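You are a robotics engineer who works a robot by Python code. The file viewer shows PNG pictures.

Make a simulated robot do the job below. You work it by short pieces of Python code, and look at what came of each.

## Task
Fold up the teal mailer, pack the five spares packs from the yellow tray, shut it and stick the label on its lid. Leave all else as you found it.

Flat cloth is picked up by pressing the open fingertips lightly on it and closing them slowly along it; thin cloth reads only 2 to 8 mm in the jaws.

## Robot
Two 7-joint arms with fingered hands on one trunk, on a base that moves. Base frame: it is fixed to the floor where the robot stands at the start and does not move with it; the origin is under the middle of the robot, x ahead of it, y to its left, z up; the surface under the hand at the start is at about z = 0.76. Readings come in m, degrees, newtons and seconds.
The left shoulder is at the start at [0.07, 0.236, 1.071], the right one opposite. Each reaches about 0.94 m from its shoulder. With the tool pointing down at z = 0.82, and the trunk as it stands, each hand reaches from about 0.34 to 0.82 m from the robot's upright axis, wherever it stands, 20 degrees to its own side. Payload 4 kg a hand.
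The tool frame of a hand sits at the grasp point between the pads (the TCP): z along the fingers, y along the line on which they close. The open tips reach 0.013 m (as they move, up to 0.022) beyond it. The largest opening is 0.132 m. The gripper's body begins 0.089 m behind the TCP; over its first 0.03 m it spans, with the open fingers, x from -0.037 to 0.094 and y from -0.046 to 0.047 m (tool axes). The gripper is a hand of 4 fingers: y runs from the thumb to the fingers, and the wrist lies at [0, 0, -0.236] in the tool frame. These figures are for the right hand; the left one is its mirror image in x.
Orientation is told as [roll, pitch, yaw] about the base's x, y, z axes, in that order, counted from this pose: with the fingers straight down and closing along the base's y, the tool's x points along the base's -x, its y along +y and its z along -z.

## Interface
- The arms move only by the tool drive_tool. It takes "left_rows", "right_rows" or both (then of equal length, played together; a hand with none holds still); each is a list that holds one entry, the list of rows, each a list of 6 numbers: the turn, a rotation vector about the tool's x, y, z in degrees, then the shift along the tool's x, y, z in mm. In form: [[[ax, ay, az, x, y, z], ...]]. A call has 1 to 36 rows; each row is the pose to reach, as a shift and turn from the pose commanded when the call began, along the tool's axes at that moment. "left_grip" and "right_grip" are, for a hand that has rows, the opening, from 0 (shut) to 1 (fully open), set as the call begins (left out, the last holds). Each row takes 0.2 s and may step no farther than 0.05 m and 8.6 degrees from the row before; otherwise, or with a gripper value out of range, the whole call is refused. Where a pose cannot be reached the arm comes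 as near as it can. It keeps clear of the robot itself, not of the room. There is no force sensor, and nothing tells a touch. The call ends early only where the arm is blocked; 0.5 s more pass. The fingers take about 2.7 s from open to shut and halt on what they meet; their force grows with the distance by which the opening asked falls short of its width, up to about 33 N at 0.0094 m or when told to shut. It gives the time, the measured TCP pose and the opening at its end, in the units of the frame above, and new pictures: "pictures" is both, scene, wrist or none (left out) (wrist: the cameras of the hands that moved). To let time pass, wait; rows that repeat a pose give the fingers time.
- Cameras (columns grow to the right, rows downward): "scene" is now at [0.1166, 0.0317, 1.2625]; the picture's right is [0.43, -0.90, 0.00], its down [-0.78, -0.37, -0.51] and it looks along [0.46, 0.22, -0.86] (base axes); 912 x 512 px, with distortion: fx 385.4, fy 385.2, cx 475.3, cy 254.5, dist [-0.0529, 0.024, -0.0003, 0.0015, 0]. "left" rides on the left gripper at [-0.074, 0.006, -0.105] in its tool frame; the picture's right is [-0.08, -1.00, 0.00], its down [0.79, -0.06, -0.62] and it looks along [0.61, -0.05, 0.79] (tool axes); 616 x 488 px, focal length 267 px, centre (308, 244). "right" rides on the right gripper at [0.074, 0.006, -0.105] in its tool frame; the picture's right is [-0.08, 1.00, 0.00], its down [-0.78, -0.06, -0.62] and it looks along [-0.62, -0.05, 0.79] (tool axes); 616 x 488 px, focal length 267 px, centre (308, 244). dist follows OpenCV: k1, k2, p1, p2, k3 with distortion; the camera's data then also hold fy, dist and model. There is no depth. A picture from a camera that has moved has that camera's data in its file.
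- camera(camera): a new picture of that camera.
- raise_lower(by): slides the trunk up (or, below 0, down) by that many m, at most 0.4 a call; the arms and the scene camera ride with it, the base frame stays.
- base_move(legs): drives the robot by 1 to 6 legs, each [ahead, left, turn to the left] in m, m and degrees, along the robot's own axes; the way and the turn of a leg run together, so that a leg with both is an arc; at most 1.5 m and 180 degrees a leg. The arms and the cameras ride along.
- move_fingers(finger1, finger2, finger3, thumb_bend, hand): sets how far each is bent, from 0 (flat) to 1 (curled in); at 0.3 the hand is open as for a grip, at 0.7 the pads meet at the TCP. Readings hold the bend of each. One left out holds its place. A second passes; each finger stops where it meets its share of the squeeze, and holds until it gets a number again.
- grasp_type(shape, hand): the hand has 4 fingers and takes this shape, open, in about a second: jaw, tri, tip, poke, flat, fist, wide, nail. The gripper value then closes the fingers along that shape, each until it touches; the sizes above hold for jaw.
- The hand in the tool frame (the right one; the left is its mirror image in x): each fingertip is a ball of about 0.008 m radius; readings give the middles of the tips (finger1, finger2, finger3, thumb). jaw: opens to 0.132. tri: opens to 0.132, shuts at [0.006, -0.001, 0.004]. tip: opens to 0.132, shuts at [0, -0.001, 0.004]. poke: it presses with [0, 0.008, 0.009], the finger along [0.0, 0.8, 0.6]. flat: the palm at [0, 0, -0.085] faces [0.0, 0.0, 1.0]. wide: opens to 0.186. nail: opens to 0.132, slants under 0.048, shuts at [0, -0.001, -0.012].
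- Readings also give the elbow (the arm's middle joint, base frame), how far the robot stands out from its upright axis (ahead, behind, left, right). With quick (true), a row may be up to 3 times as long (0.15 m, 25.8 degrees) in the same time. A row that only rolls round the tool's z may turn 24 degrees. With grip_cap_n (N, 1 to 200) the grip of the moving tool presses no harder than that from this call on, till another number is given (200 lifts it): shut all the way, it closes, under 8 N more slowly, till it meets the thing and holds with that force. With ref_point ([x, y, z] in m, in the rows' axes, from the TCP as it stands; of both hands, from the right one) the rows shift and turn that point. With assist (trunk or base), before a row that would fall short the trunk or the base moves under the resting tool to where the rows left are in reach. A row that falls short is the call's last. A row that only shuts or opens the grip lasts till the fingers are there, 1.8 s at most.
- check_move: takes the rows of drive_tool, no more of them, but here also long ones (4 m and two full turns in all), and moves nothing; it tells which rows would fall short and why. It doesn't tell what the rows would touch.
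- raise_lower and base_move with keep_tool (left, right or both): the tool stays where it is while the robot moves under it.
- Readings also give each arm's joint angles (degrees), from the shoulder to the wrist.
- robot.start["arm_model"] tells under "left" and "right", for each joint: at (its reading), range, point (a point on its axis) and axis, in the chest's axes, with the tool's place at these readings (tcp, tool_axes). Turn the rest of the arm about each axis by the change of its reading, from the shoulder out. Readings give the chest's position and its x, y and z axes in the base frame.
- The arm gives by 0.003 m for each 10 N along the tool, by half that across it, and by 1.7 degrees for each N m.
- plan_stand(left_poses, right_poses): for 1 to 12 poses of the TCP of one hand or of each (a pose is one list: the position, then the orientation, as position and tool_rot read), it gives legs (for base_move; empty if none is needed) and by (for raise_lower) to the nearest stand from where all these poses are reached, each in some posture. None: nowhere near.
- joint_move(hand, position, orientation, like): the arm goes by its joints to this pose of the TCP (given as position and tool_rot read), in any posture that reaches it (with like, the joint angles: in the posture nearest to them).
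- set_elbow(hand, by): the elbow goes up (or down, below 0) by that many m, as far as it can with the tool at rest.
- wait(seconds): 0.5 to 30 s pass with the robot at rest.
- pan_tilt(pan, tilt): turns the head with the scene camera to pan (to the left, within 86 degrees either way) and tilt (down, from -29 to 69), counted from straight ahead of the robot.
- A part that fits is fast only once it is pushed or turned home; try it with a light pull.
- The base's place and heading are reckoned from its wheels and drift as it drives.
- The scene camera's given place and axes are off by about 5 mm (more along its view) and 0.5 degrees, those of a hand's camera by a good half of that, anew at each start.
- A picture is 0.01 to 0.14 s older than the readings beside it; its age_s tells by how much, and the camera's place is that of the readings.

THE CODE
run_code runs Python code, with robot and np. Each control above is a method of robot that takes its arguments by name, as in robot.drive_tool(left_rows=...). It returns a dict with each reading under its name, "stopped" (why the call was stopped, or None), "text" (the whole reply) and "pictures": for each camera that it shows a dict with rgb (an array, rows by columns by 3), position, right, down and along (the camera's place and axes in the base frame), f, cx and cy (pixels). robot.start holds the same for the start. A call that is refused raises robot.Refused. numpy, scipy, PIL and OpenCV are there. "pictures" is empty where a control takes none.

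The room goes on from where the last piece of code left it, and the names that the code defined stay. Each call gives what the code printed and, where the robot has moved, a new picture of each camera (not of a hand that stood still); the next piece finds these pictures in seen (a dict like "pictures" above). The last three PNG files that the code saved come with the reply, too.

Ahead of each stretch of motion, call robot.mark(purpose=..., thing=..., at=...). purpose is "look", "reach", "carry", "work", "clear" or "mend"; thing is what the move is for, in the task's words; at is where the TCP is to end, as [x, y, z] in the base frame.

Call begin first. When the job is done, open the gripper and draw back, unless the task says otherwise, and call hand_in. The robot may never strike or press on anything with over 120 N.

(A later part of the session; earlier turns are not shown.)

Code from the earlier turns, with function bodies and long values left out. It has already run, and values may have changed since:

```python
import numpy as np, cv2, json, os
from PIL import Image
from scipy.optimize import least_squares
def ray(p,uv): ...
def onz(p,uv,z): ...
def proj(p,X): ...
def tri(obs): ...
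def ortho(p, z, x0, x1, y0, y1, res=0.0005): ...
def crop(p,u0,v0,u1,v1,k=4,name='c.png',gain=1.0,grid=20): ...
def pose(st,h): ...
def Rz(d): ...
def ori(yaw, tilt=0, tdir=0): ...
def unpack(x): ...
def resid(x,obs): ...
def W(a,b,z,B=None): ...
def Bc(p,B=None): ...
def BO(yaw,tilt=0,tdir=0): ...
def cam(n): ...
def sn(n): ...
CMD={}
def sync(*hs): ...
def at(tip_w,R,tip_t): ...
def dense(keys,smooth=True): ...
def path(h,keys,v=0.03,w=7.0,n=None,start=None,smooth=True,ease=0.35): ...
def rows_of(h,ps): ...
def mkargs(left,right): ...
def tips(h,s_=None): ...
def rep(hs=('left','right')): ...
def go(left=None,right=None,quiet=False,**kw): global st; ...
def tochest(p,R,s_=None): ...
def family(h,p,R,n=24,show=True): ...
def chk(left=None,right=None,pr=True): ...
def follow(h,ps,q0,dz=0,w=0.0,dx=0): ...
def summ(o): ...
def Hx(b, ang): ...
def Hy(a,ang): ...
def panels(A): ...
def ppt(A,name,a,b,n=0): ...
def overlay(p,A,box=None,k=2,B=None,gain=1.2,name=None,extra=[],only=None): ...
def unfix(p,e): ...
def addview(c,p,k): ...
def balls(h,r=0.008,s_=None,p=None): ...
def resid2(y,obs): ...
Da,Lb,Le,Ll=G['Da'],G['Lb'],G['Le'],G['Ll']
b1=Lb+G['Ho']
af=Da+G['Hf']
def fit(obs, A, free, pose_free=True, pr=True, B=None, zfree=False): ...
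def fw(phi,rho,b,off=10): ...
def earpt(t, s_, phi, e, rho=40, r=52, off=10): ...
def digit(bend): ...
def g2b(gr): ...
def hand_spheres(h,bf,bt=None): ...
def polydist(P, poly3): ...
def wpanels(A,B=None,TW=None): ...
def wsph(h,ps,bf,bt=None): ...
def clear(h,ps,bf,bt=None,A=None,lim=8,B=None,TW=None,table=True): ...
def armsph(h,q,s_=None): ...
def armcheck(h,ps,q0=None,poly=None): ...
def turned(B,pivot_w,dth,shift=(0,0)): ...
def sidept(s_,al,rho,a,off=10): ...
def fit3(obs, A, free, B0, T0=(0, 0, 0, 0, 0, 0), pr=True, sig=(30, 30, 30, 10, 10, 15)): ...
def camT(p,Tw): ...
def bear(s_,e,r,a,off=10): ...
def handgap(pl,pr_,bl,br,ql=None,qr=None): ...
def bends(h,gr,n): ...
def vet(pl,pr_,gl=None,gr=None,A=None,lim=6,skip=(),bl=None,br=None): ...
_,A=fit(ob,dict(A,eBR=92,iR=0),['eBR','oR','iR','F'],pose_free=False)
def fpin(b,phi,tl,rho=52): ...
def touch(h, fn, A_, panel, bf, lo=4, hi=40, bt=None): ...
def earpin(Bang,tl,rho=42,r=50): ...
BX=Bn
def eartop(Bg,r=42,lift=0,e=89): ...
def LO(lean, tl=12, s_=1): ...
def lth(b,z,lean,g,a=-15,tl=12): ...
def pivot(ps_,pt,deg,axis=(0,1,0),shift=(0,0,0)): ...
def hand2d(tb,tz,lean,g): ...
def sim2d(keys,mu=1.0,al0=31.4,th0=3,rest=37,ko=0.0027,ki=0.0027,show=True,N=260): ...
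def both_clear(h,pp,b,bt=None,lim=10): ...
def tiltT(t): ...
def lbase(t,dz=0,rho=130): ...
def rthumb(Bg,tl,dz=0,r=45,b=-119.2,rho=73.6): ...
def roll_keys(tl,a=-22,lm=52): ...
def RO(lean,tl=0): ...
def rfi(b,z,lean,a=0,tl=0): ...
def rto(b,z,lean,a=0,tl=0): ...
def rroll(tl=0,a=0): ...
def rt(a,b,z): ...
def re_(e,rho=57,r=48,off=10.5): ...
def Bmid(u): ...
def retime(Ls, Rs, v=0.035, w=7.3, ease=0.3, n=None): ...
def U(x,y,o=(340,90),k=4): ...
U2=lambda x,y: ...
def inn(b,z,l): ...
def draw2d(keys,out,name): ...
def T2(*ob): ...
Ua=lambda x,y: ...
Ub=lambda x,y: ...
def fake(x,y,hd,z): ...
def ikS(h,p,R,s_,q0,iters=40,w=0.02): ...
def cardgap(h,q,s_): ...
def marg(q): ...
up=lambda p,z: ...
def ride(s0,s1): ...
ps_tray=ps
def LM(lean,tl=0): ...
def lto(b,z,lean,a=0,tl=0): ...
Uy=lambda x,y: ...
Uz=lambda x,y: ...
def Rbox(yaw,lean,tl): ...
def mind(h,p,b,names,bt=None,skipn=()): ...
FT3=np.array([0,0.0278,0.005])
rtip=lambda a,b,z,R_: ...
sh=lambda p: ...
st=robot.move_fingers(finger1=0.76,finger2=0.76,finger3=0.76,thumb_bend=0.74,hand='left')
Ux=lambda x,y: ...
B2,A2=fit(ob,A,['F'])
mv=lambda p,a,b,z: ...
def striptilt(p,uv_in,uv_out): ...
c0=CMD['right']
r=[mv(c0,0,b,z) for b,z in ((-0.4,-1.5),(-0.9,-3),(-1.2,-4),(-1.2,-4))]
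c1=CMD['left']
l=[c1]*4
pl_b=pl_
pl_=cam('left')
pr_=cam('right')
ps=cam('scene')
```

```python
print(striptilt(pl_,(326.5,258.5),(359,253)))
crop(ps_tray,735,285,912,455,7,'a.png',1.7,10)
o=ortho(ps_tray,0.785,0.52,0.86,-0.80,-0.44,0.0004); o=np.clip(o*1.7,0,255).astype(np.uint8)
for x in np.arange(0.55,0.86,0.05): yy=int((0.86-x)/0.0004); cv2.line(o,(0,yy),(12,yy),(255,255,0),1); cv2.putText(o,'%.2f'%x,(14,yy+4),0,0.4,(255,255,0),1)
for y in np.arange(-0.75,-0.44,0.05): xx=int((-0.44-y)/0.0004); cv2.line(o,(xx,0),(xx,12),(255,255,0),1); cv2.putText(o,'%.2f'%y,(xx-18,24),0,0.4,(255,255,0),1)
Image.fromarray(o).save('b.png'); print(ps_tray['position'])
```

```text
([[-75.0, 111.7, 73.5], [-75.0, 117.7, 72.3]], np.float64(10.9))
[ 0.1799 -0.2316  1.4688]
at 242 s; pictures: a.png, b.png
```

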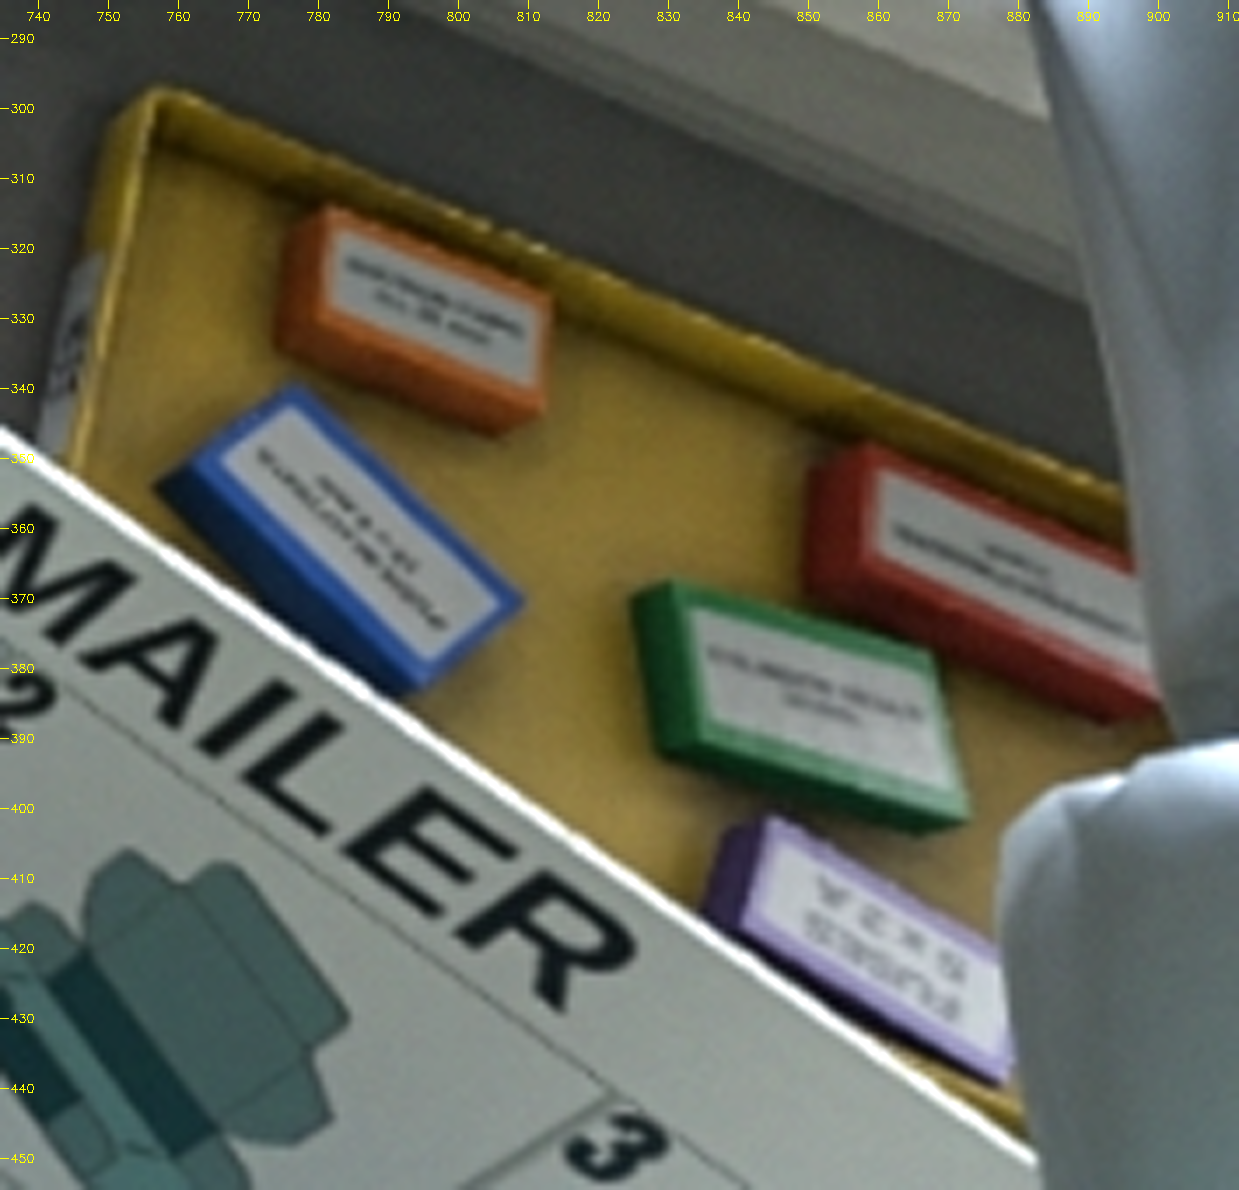

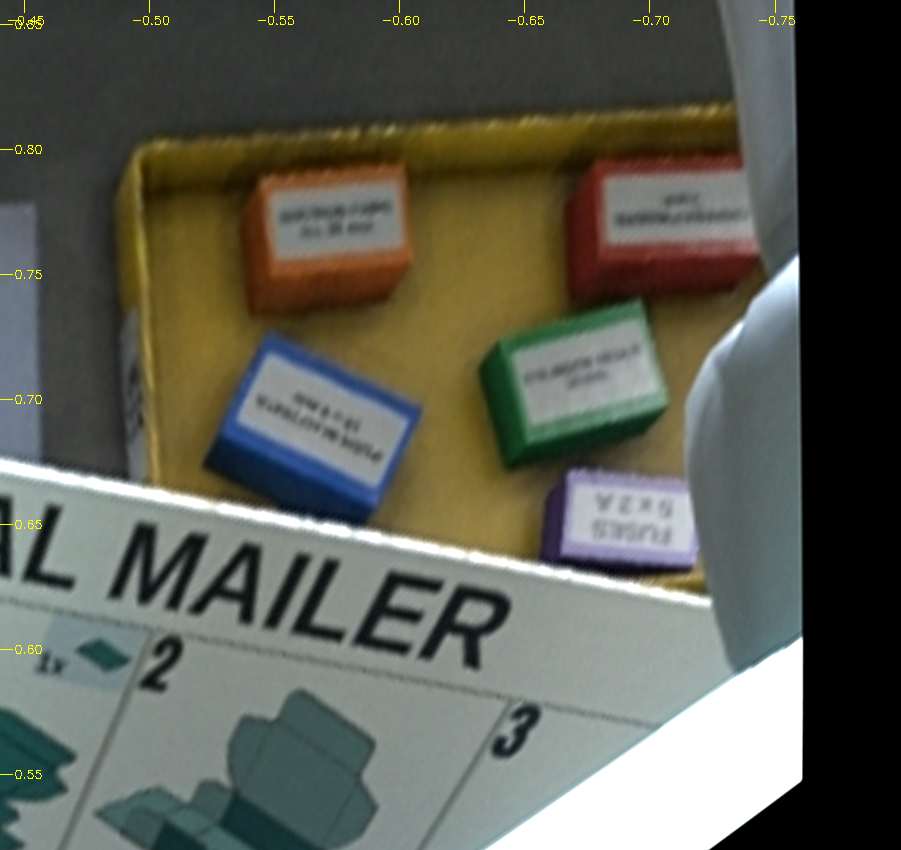

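```python
Ut=lambda x,y:U(x,y,(735,285),7)
ZF=0.764
def pcorn(v,key,zf=None):   # key: t/b + f/n + l/r ; long side along the pack's y (left positive)
    x,y,yaw,L,Wd,H=v[:6]; zf=ZF if zf is None else zf
    return np.array([x,y,zf])+Rz(yaw)@np.array([Wd/2*(1 if key[1]=='f' else -1),L/2*(1 if key[2]=='l' else -1),H*(key[0]=='t')])/1000
def pfit(ob,v0,sig=(1,1,100,50,50,50),pr=None):
    f=lambda v:np.r_[np.concatenate([proj(p,pcorn(v,k))[0]-uv for p,k,uv in ob]),(v-v0)/np.array(sig)]
    so=least_squares(f,np.array(v0,float),x_scale=[1e-3,1e-3,1,1,1,1],loss='soft_l1')
    if pr: print(pr,np.round(so.x[:2],4),np.round(so.x[2:],1),'res',np.round(so.fun[:-6],1))
    return so.x
PO={'orange':dict(tfl=(327,207),tfr=(552,294),tnr=(543,408),tnl=(312,313),bfl=(286,236),bnl=(274,345),bnr=(503,436)),
'blue':dict(tfl=(293,385),tfr=(526,601),tnr=(425,688),tnl=(190,461),bnl=(155,486)),
'green':dict(tfl=(672,580),tfr=(932,650),tnr=(970,820),tnl=(697,740),bfl=(630,598),bnl=(660,756),bnr=(925,834)),
'red':dict(tfl=(868,443),tnl=(857,565),tnr=(1163,709),bfl=(808,470),bnl=(803,597),bnr=(1110,724)),
'purple':dict(tfl=(770,815),tnl=(738,928),tnr=(1005,1083),bfl=(722,830),bnl=(700,920))}
V0={'orange':(0.77,-0.57,5,58,38,24),'blue':(0.69,-0.57,-27,65,42,22),'green':(0.71,-0.67,17,60,42,18),'red':(0.77,-0.71,0,70,38,24),'purple':(0.65,-0.69,-3,55,36,20)}
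PK={n:pfit([(ps_tray,k,Ut(*uv)) for k,uv in d.items()],np.array(V0[n],float),pr=n) for n,d in PO.items()}
print('tray far-left top',np.round(onz(ps_tray,Ut(160,92),0.786),3),'far side',np.round(onz(ps_tray,Ut(1110,487),0.786),3),'floor corner',np.round(onz(ps_tray,Ut(162,137),0.764),3),'left side',np.round(onz(ps_tray,Ut(78,465),0.786),3),'near wall',np.round(onz(ps_tray,Ut(1000,1112),0.786),3))
print('card top-left',np.round(onz(ps_tray,(675,305),1.023),3),'card top',np.round(onz(ps_tray,Ut(1030,1160),1.025),3),'card bottom-left',np.round(onz(ps_tray,(567,429),0.761),3))
```

```text
orange [ 0.7751 -0.5759] [ 6.2 58.3 37.7 17.9] res [-0.2 -0.  -0.1  0.3  0.5  0.3  0.5  0.4 -0.1 -0.3 -0.  -0.5 -0.5 -0.3]
blue [ 0.6949 -0.5707] [-25.   69.7  43.3  16.6] res [-0.1 -0.1  0.1  0.1 -0.1 -0.1  0.2  0.3 -0.1 -0.2]
green [ 0.7168 -0.6781] [15.7 59.7 43.6 13.7] res [-0.3 -0.1 -0.3  0.5  0.3  0.1  0.5  0.1  0.1 -0.3 -0.2 -0.2 -0.1 -0.1]
red [ 0.7791 -0.7137] [ 2.8 66.6 39.8 17.3] res [-0.6  0.3  0.1  0.7  0.7 -0.1  0.4 -0.3  0.1 -1.  -0.9  0.3]
purple [ 0.6584 -0.6977] [-5.5 55.2 31.8 12.9] res [-0.4  0.2  0.1 -1.1  0.1 -0.1  0.6 -0.2 -0.4  1.6]
tray far-left top [ 0.799 -0.495  0.786] far side [ 0.816 -0.73   0.786] floor corner [ 0.803 -0.508  0.764] left side [ 0.668 -0.502  0.786] near wall [ 0.626 -0.716  0.786]
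card top-left [ 0.511 -0.316  1.023] card top [ 0.465 -0.551  1.025] card bottom-left [ 0.368 -0.29   0.761]
at 242 s; pictures: none, as the robot has not moved
```

```python
c0=CMD['right']
def RW(yaw,tl=0): return ori(yaw,tl,yaw)   # right hand, base yaw, fingers tilted forward by tl
kR=[mv(c0,0,4,20),(W(30,55,112),Rbox(0,24,7)),(W(10,-60,128),Rbox(-2,10,3)),(np.array([0.555,-0.125,0.893]),RW(18))]
r=path('right',kR,v=0.04,w=6,ease=0.5); print(len(r))
t=vet(None,r,A=A,lim=8,br=0.58,bl=0.64)
if 'every row' in t:
    robot.mark(purpose='reach',thing='blue spares pack',at=[float(PK['blue'][0]),float(PK['blue'][1]),0.778])
    pl_b=pl_
    go(None,r); rep(['left'])
    pl_=cam('left'); pr_=cam('right'); ps=cam('scene')
    Image.fromarray(np.hstack([crop(pl_b,270,160,410,360,4,None,1.8),crop(pl_,270,160,410,360,4,None,1.8)])).save('a.png'); crop(ps,340,190,560,335,6,'b.png',1.8)
```

```text
11
right err 0.000 margins [ 75.  32.  38.  41.  11. 112.  83.] end [  95.   29. -109.  103.  -73.    1.   89.] arm-obstacle mm 125
   right 0 {'lid': ('aux', 2.0), 'oL': ('f1.2', 4.5), 'iL': ('f1.2', 2.4)}
hand gap (14, 'f3.0', 'f1.2', 2)
CHECK 0 11 every row is in reach
t 244.4 stopped None trunk 1.2726
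right tcp(box) [ -11.  -191.8  132.3] err mm [0.5 0.2 2.3] deg [0.  0.2 0. ] w 0.0396 bend [0.58, 0.58, 0.58, 0.58]
   tips [[-29.2, -160.9, 127.6], [-6.1, -164.6, 127.6], [15.8, -168.1, 126.2], [-16.7, -221.3, 128.3]] q [98.8, 28.0, -113.6, 103.9, -69.2, 3.0, 91.4]
t 244.4 stopped None trunk 1.2726
left tcp(box) [ -9.1 116.2  30.4] err mm [ 3.7 -1.3 -0.2] deg [0.2 0.2 0.2] w 0.0202 bend [0.64, 0.64, 0.64, 0.64]
   tips [[-27.3, 98.5, 14.5], [-6.0, 98.8, 25.5], [13.2, 98.8, 35.0], [-8.2, 135.1, 28.7]] q [81.0, 38.7, -115.6, 108.9, -49.4, -40.8, 55.1]
at 244 s; pictures: scene, right, a.png, b.png
```

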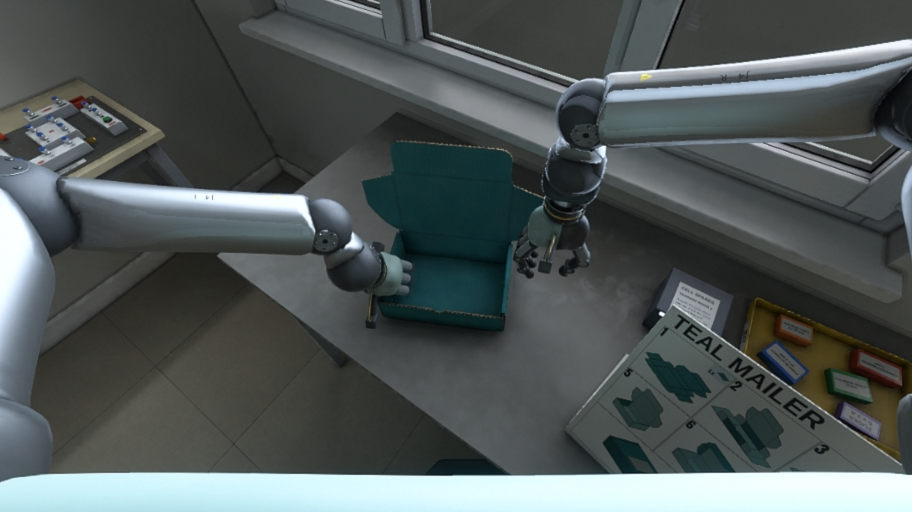

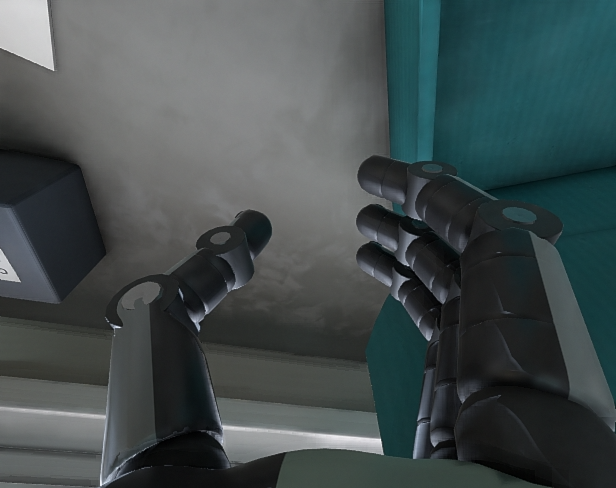

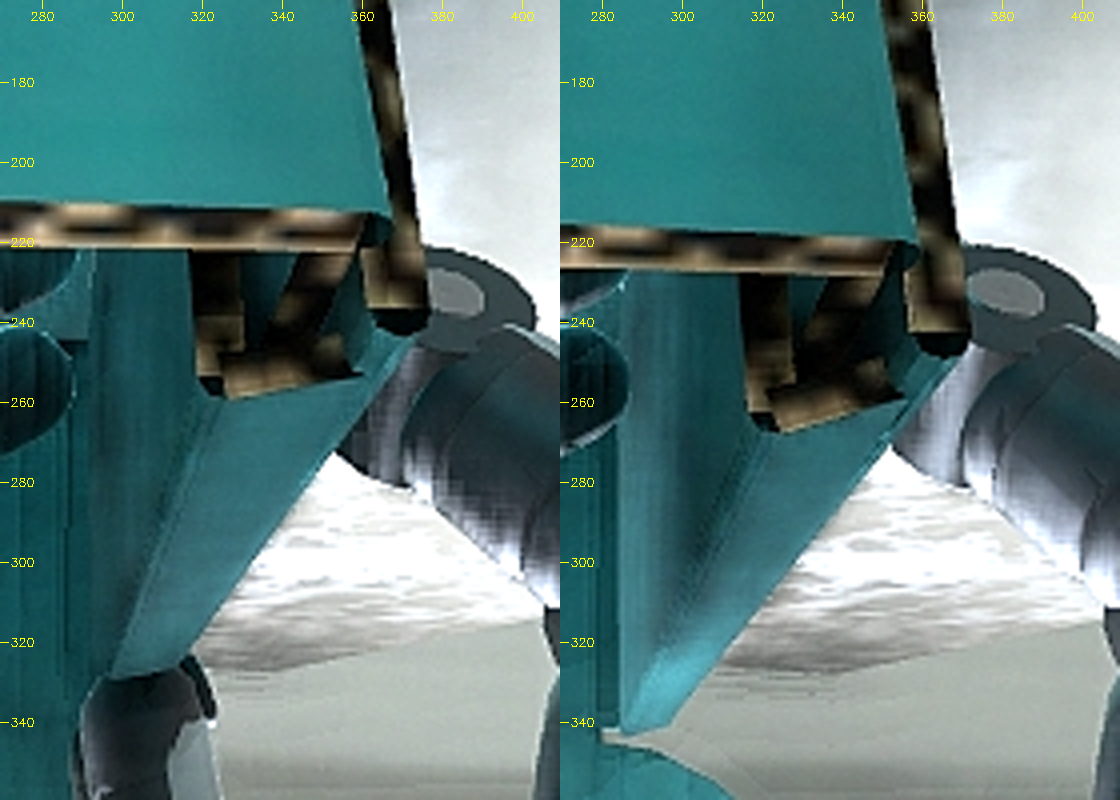

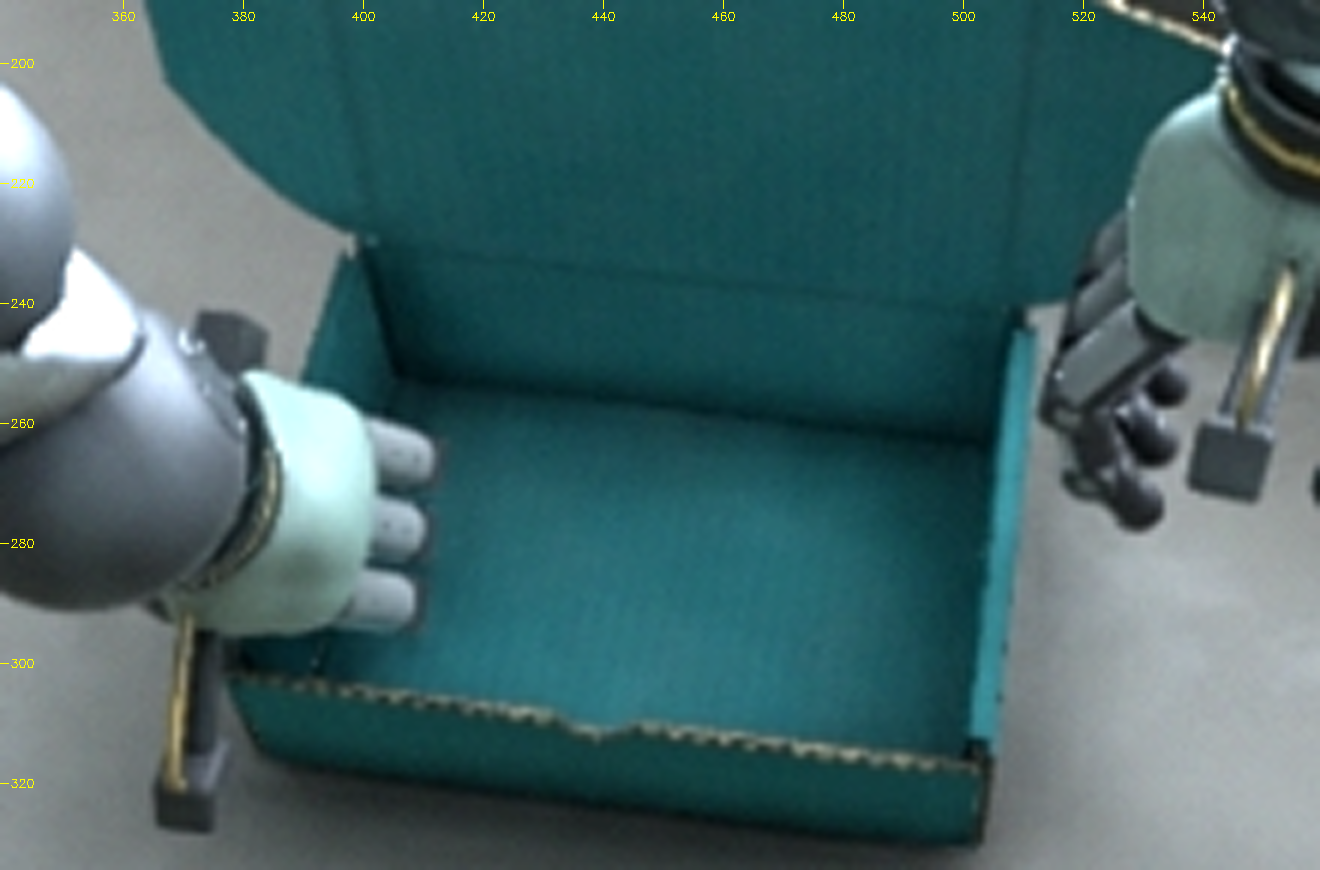

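```python
print(striptilt(pl_,(325,267),(355,259)))
ob=[(ps,'F',(-af,Le),Ux(234,679)),(ps,'F',(-af,-Le),Ux(982,768)),(ps,'base',(-Da-1.5,-Lb-1,-1),Ux(980,845)),(ps,'base',((-Da-1.5,-100,-1),(-Da-1.5,100,-1)),Ux(320,770)),
(ps,'base',((Da-1.5,-100,1.5),(Da-1.5,100,1.5)),Ux(430,384)),(ps,'base',((Da-1.5,-100,1.5),(Da-1.5,100,1.5)),Ux(960,441)),(ps,'oR',(Da+1,-b1),Ux(1030,330)),(ps,'oL',(Da+1,b1),Ux(342,254))]
Bs_,A2=fit(ob,A,['F'])
obl=[(pl_,'F',((-af,60),(-af,110)),(20,208)),(pl_,'F',((-af,60),(-af,110)),(340,223)),(pl_,'oL',(-Da-1,b1),(364,243)),(pl_,'oL',(Da+1,b1),(295,339))]
overlay(pl_,A,(200,0,420,400),3,B=Bs_,name='a.png',gain=1.6,only=['oL','iL','F','base'])
overlay(pr_,A,(330,0,616,300),3,B=Bs_,name='b.png',gain=1.6,only=['oR','iR','F','base','B'])
for h in ('left','right'): print(h,np.round([Bc(t,B=Bs_) for t in tips(h)],1).tolist())
ps_tray2=ps; crop(ps,800,330,912,470,8,'c.png',1.7,10)
```

```text
([[-75.0, 110.7, 74.9], [-75.0, 116.2, 73.4]], np.float64(16.0))
shift(box mm) [-5.  -7.9] dth -0.62 dz -0.0 {'F': 84.4} res [-1.7 -0.1 -0.1 -0.2  0.5  0.8 -0.1  0.   0.3  0.5 -0.9  0.1  0.2]
left [[-23.4, 106.2, 14.5], [-2.1, 106.7, 25.5], [17.1, 106.9, 35.0], [-4.7, 143.0, 28.7]]
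right [[-22.5, -153.2, 127.6], [0.6, -156.7, 127.6], [22.5, -160.0, 126.2], [-9.4, -213.5, 128.3]]
at 244 s; pictures: a.png, b.png, c.png
```

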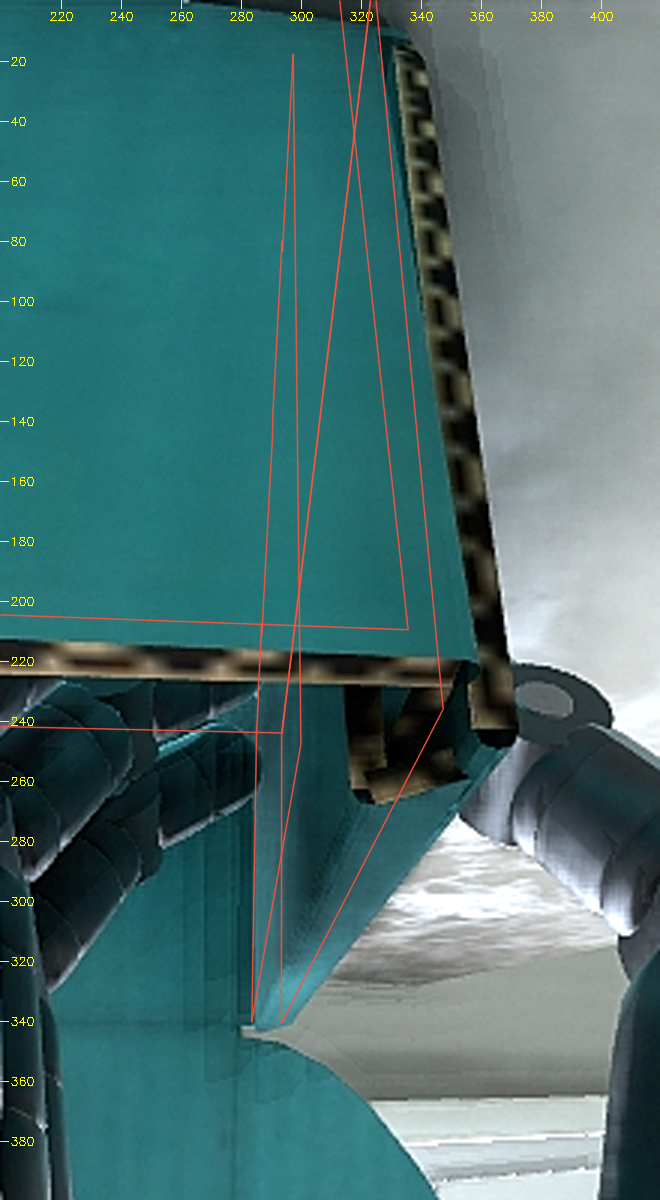

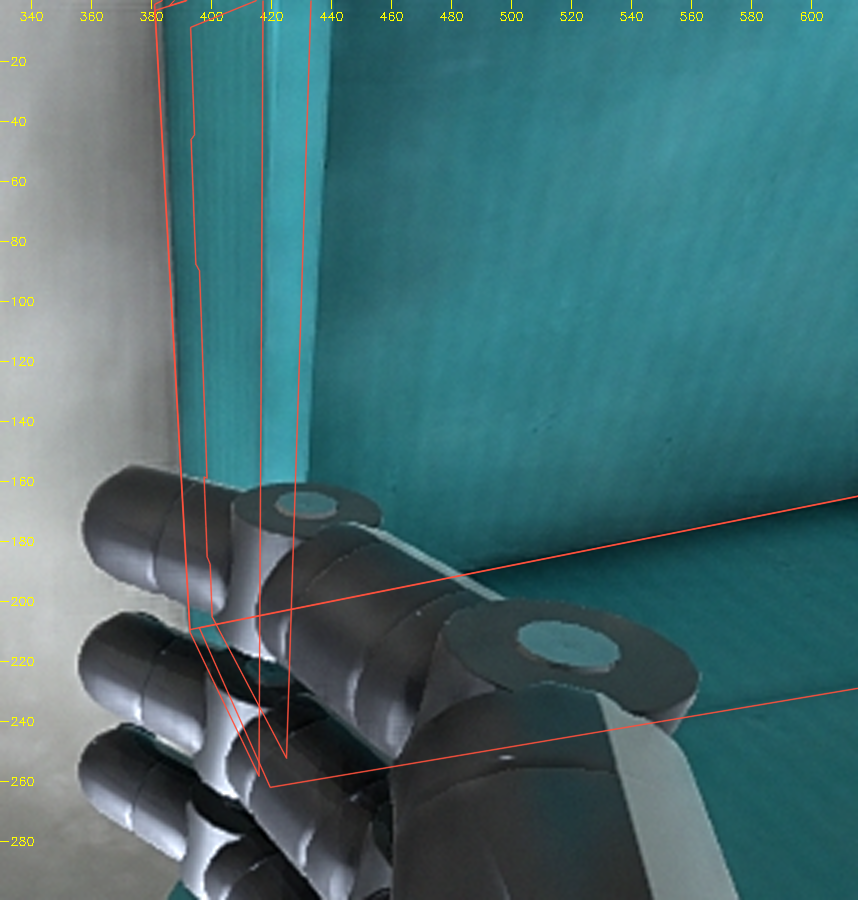

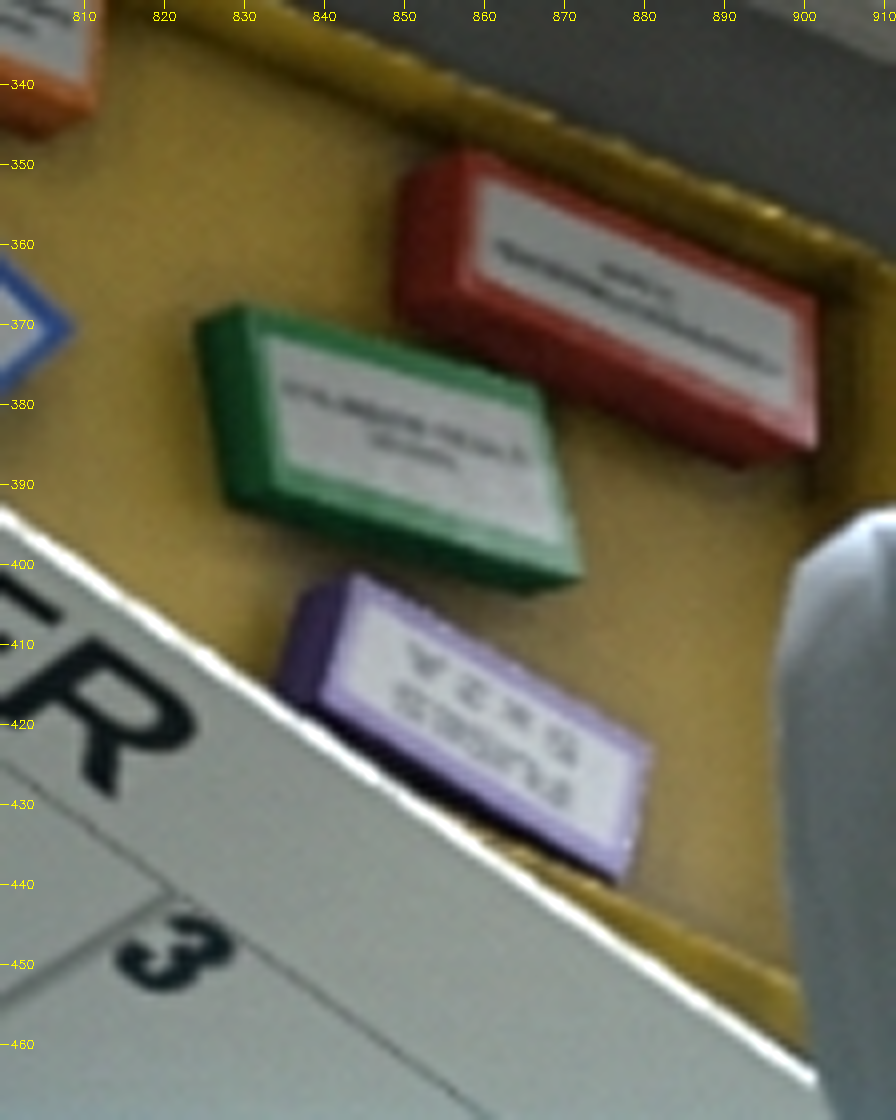

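```python
obl=[(pl_,'F',((-af,60),(-af,110)),(210,217)),(pl_,'oL',(-Da-1,b1),(364,243)),(pl_,'oL',(-Da-1,Lb),(337,16)),(pl_,'oL',(Da+1,b1),(295,339))]
BL,A2=fit(obl,A,['F'])
print(BL,Bs_); print(np.round([Bc(t,B=BL) for t in tips('left')],1).tolist())
BX.update(dict(c=(BL['c']+Bs_['c'])/2,th=(BL['th']+Bs_['th'])/2))
eL=pose(st,'left')[0]-CMD['left'][0]
ltip=lambda a,b,z,le,tl:at(W(a,b,z,B=BL)-0.6*eL,Rz(BL['th']-BX['th'])@LM(le,tl),FT3)
l=path('left',[ltip(-7,94,38,-1,25),ltip(-6,96,80,0,14),ltip(-3,103,94,0,5),ltip(0,114,91,0,0)],v=0.02,w=5,ease=0.5)+[ltip(0,114.2,z,0,0) for z in (85,80,76,73,71)]
pb=PK['blue']; hovB=(np.array([pb[0]-0.008,pb[1]+0.003,0.858]),RW(pb[2]))
r=path('right',[(np.array([0.635,-0.24,0.895]),RW(6)),(np.array([0.678,-0.40,0.895]),RW(-10)),(np.array([0.686,-0.53,0.882]),RW(-22)),hovB],n=len(l),ease=0.7)
print(len(l),max(np.linalg.norm(r[i+1][0]-r[i][0]) for i in range(len(r)-1)))
CARD=np.array([(0.368,-0.290,0.761),(0.511,-0.316,1.023),(0.432,-0.723,1.026),(0.289,-0.697,0.761)])
t=vet(l,r,gl=0.3,gr=0.7,A=A,lim=6)
print('card',min(min((polydist(wsph('right',p,0.42)[1],CARD)-wsph('right',p,0.42)[2])) for p in r))
```

```text
shift(box mm) [-1.9 -5. ] dth -1.56 dz -0.0 {'F': 82.8} res [ 0.   0.5  7.  -1.2 -0.6  0.   2.2]
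{'c': array([0.4761, 0.0447]), 'th': np.float64(26.325346058531768), 'z': np.float64(0.7629999996972622)} {'c': array([0.4747, 0.0407]), 'th': np.float64(27.269649939335306), 'z': np.float64(0.7630000053319372)}
[[-28.2, 102.8, 14.5], [-6.9, 103.7, 25.5], [12.3, 104.2, 35.0], [-10.1, 140.0, 28.7]]
13 0.050727818805282446
left err 0.000 margins [ 79.  55.  32.  34.  13.  78. 116.] end [  89.   32. -111.   89.  -69.   -0.   49.] arm-obstacle mm 387
   left 0 {'eFL': ('f1.2', 5.4), 'eBL': ('f3.2', 5.5), 'iL': ('f1.2', -0.4)}
   left 1 {'iL': ('f1.2', 4.0)}
   left 3 {'iL': ('f1.2', 5.1)}
   left 8 {'oL': ('f1.2', 4.0), 'iL': ('f3.2', 3.7)}
   left 9 {'eFL': ('f1.2', 3.2), 'eBL': ('f3.2', 3.4), 'oL': ('f1.2', -0.5), 'iL': ('f3.2', -0.9)}
   left 10 {'eFL': ('f1.2', -0.5), 'eBL': ('f3.2', -0.2), 'oL': ('f1.2', -3.4), 'iL': ('f3.2', -4.1)}
   left 11 {'eFL': ('f1.2', -3.3), 'eBL': ('f3.2', -2.9), 'oL': ('f1.2', -4.4), 'iL': ('f3.2', -5.2)}
   left 12 {'eFL': ('f1.2', -5.0), 'eBL': ('f3.2', -4.6), 'oL': ('f1.2', -4.4), 'iL': ('f3.2', -6.1)}
right err 0.000 margins [ 60.  53.  21.  36.   8. 111.  81.] end [ 108.   93. -126.  100.  -73.   -4.   67.] arm-obstacle mm 131
hand gap (219, 'f3.0', 'f1.1', 0)
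CHECK 13 13 every row is in reach
card 0.05583094202598098
at 244 s; pictures: scene
```

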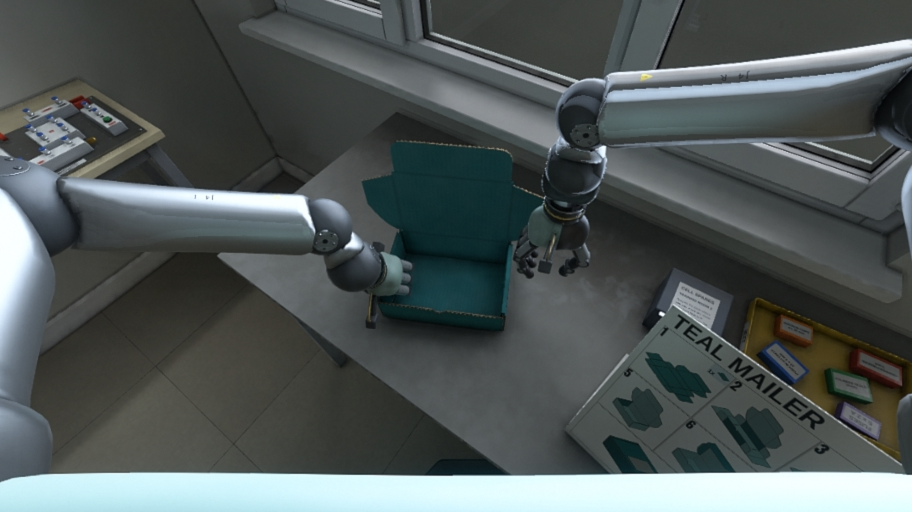

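```python
l=[mv(CMD['left'],0,-1.5,1)]+l
r=path('right',[(np.array([0.635,-0.24,0.895]),RW(6)),(np.array([0.678,-0.40,0.895]),RW(-10)),(np.array([0.686,-0.53,0.882]),RW(-22)),hovB],n=len(l),ease=0.6)
robot.mark(purpose='work',thing='top of the left side wall of the teal mailer (press it home); the right hand reaches for the blue spares pack',at=[float(x) for x in l[-1][0]])
go(l,r,left_grip=0.3,right_grip=0.7)
pl_=cam('left'); pr_=cam('right'); ps=cam('scene')
crop(pl_,150,0,350,400,3,'a.png',2.0); crop(ps,340,190,560,335,6,'b.png',1.8); crop(pr_,0,0,616,488,2,'c.png',1.3,50)
```

```text
t 248.5 stopped None trunk 1.27
left tcp(box) [  3.5 140.   84.3] err mm [ 3.  -4.3  8.2] deg [-1.   0.2 -0. ] w 0.0394 bend [0.58, 0.58, 0.57, 0.58]
   tips [[-19.4, 113.2, 79.6], [3.2, 112.4, 79.6], [26.5, 110.5, 78.7], [2.9, 169.9, 79.4]] q [89.8, 32.5, -110.2, 88.4, -69.0, 1.3, 47.6]
right tcp(box) [ -88.3 -638.1   99.4] err mm [-2.   2.1  4.4] deg [-0.3  0.  -0.1] w 0.0904 bend [0.42, 0.42, 0.42, 0.43]
   tips [[-59.7, -587.1, 94.6], [-46.1, -604.3, 94.5], [-31.7, -623.0, 94.1], [-132.4, -672.7, 94.6]] q [104.0, 92.7, -120.5, 101.7, -74.1, -4.3, 68.4]
at 249 s; pictures: scene, right, left, a.png, b.png, c.png
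```

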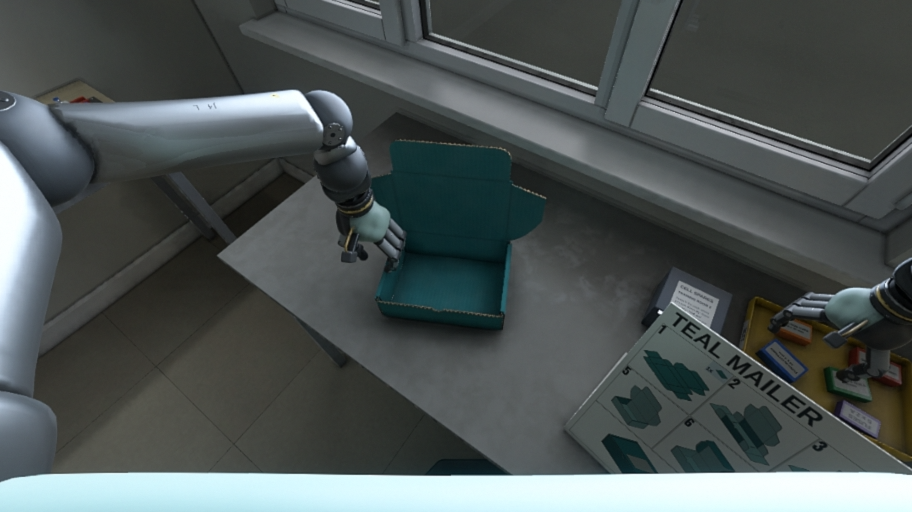

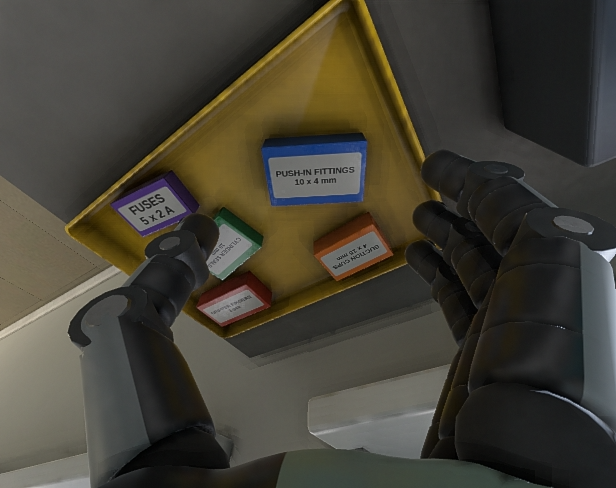

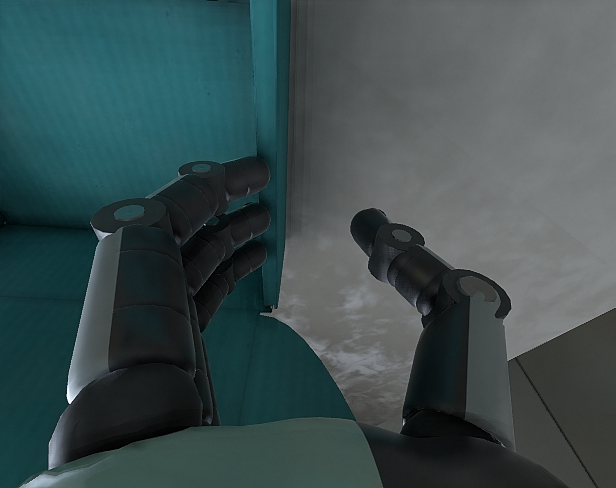

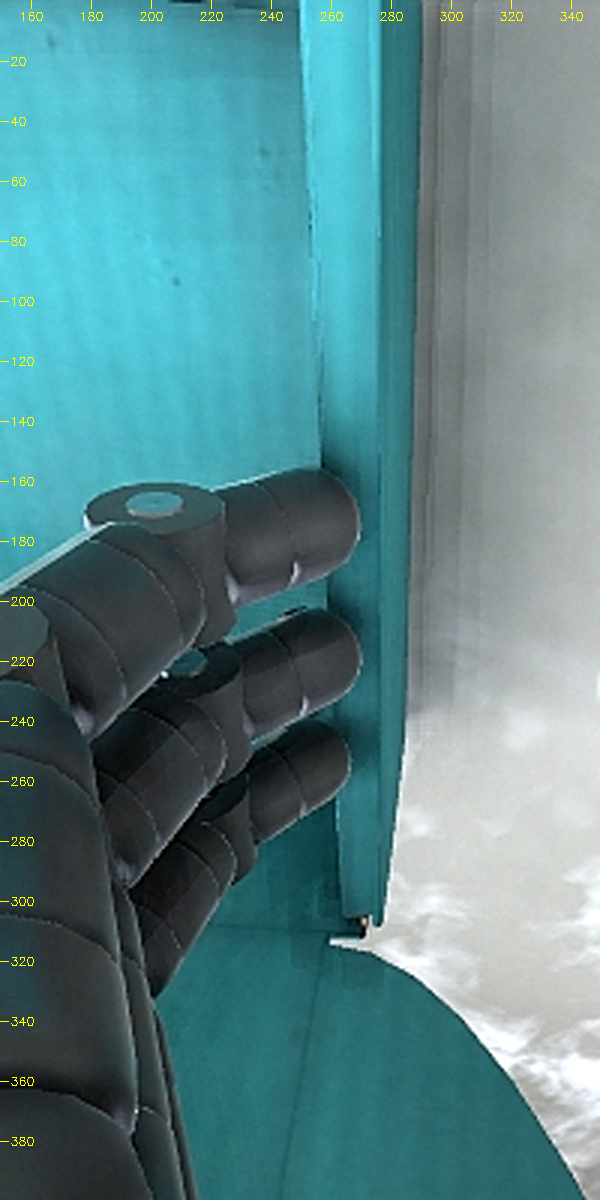

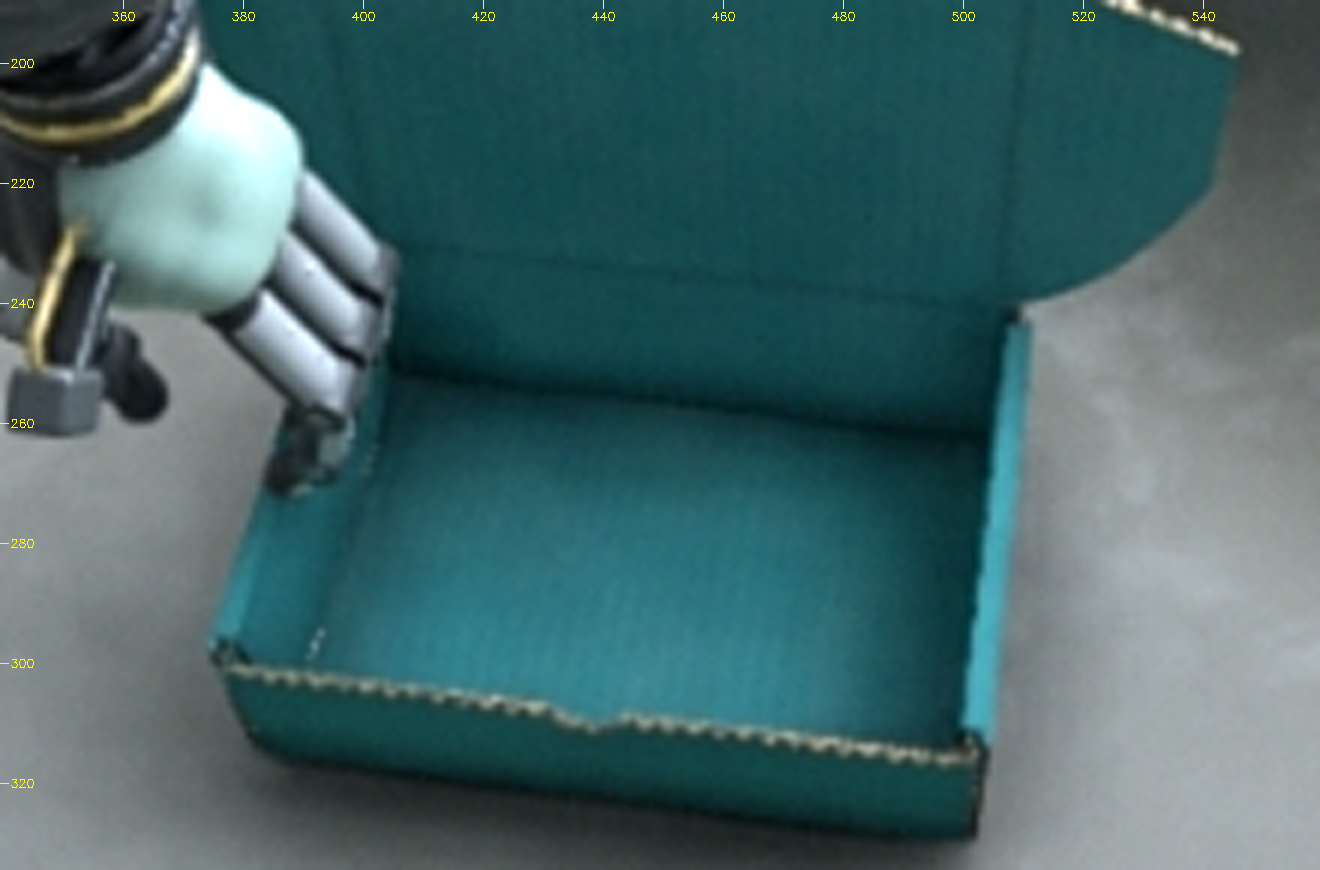

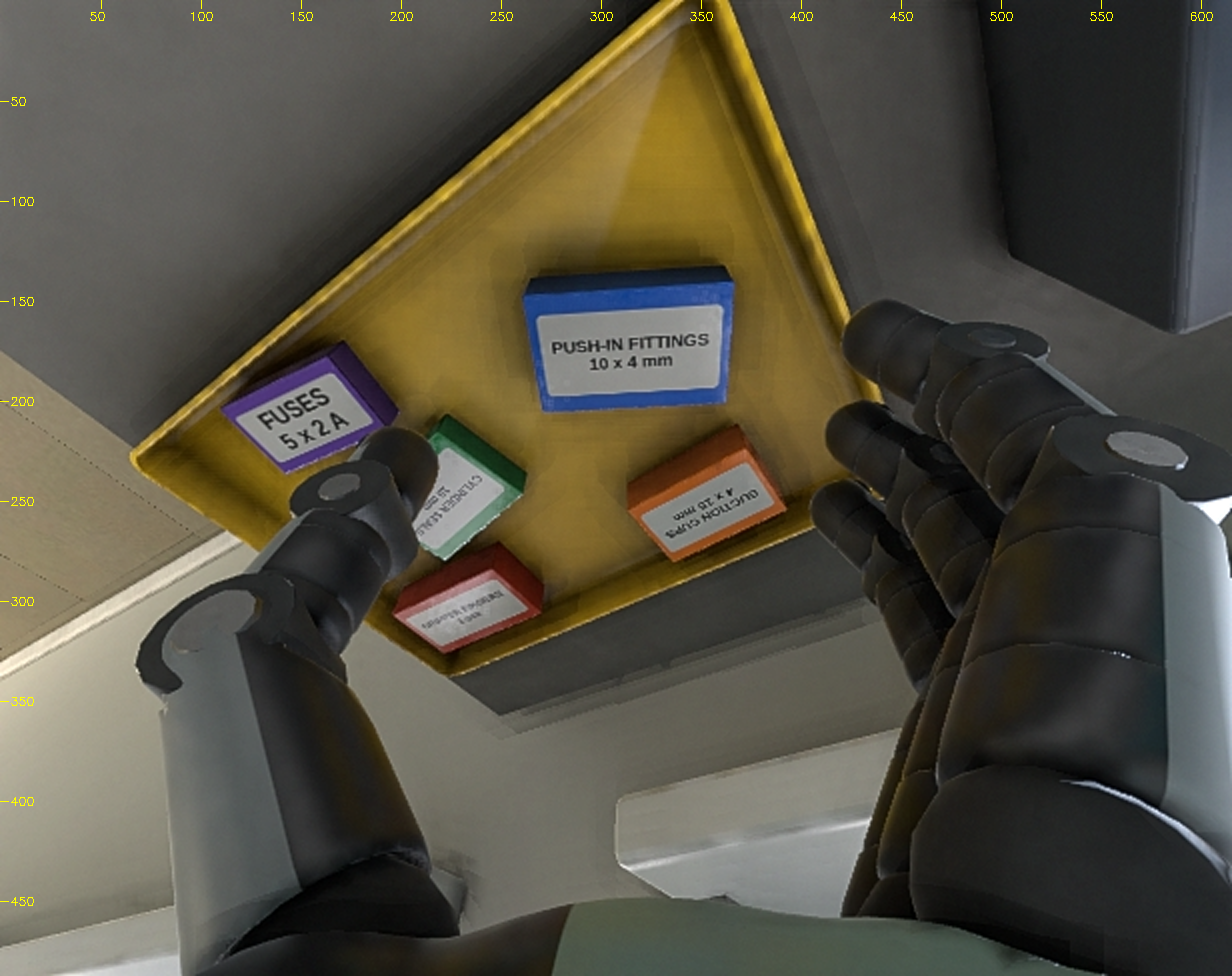

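```python
PR={'blue':dict(tnr=(523,295),tnl=(733,281),tfl=(726,402),tfr=(543,411),bnr=(530,279),bnl=(725,266)),
'orange':dict(tnr=(627,511),tnl=(751,444),tfl=(786,508),tfr=(674,561),bnr=(628,483),bnl=(738,424)),
'red':dict(tnr=(394,612),tnl=(492,569),tfl=(542,613),tfr=(447,652),bnl=(500,543),bfl=(544,585)),
'green':dict(tnl=(428,437),tfl=(519,496),tfr=(444,560),bnl=(446,414),bfl=(526,473)),
'purple':dict(tnr=(222,410),tnl=(326,357),tfl=(385,422),tfr=(285,473),bnl=(343,341),bfl=(399,410))}
pr_tray=pr_
for n in PR:
    a_=pfit([(pr_tray,k,U2(*uv)) for k,uv in PR[n].items()],PK[n],pr=n+' R only')
# joint fit with a shift of the scene camera and the floor height free
names=list(PR)
def fj(v):
    q=dict(ps_tray); q['position']=ps_tray['position']+v[:3]/1000; r=[]
    for i,n in enumerate(names):
        w=v[4+6*i:10+6*i]
        for k,uv in PR[n].items(): r+=list(proj(pr_tray,pcorn(w,k,ZF+v[3]/1000))[0]-U2(*uv))
        for k,uv in PO[n].items(): r+=list(proj(q,pcorn(w,k,ZF+v[3]/1000))[0]-Ut(*uv))
    return np.r_[r,v[:3]/10,v[3]/1.5]
v0=np.r_[0,0,0,0,np.concatenate([PK[n] for n in names])]
so=least_squares(fj,v0,x_scale=np.r_[1,1,1,1,[1e-3,1e-3,1,1,1,1]*5],loss='soft_l1'); print('scene shift',np.round(so.x[:3],1),'floor',round(so.x[3],1),'rms',np.sqrt(np.mean(so.fun**2)))
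for i,n in enumerate(names): PK[n]=so.x[4+6*i:10+6*i]; print(n,np.round(PK[n][:2],4),np.round(PK[n][2:],1))
qs=dict(ps_tray2); qs['position']=ps_tray2['position']+so.x[:3]/1000
print('tray far-right top',tri([(pr_tray,U2(450,675)),(qs,(908,361))]))
for z in (0.784,0.788):
    print(z,[np.round(onz(pr_tray,U2(*uv),z)[:2],3).tolist() for uv in ((132,458),(450,677),(810,527),(720,0),(870,390),(670,5))])
```

```text
blue R only [ 0.6918 -0.57  ] [-25.7  69.8  44.6  17.4] res [-0.  -0.   0.2  0.1 -0.3 -0.3  0.1  0.3 -0.  -0.   0.1 -0. ]
orange R only [ 0.7718 -0.5753] [ 5.5 58.  38.7 18.8] res [ 0.4 -0.6 -1.8  1.6  0.6 -0.1 -0.3 -0.1 -0.3  0.4  0.7 -0.6]
red R only [ 0.7769 -0.7133] [ 1.8 65.7 39.4 18.6] res [ 0.4  0.5  0.3 -0.3 -0.6  0.1 -0.3 -0.2 -0.3 -0.7  0.4  0.6]
green R only [ 0.7129 -0.6771] [15.3 56.4 43.6 17.9] res [ 2.5 -0.4 -0.2  0.5  0.4  0.4 -0.7 -0.2 -0.7 -0.2]
purple R only [ 0.6544 -0.6972] [-4.5 54.4 32.8 14.2] res [-0.2  0.4  0.4 -0.3  0.5  2.1  0.2 -0.6 -0.2  0.  -0.7 -0.7]
scene shift [-4.6  1.5  2.9] floor 0.4 rms 0.6525400181243474
blue [ 0.6916 -0.5699] [-25.6  69.7  44.3  17.5]
orange [ 0.7717 -0.5752] [ 5.6 58.  38.5 18.6]
red [ 0.7769 -0.7137] [ 2.2 66.5 39.5 17.8]
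green [ 0.7134 -0.6777] [15.4 58.2 43.7 16.1]
purple [ 0.6544 -0.697 ] [-4.6 54.4 32.8 14. ]
tray far-right top (array([ 0.8115, -0.7521,  0.7884]), [array([0.6, 0.7]), array([-0.1,  0.6])])
0.784 [[0.632, -0.769], [0.816, -0.759], [0.803, -0.539], [0.621, -0.507], [0.747, -0.5], [0.616, -0.518]]
0.788 [[0.631, -0.763], [0.812, -0.754], [0.799, -0.539], [0.621, -0.507], [0.744, -0.501], [0.616, -0.518]]
at 249 s; pictures: none, as the robot has not moved
```

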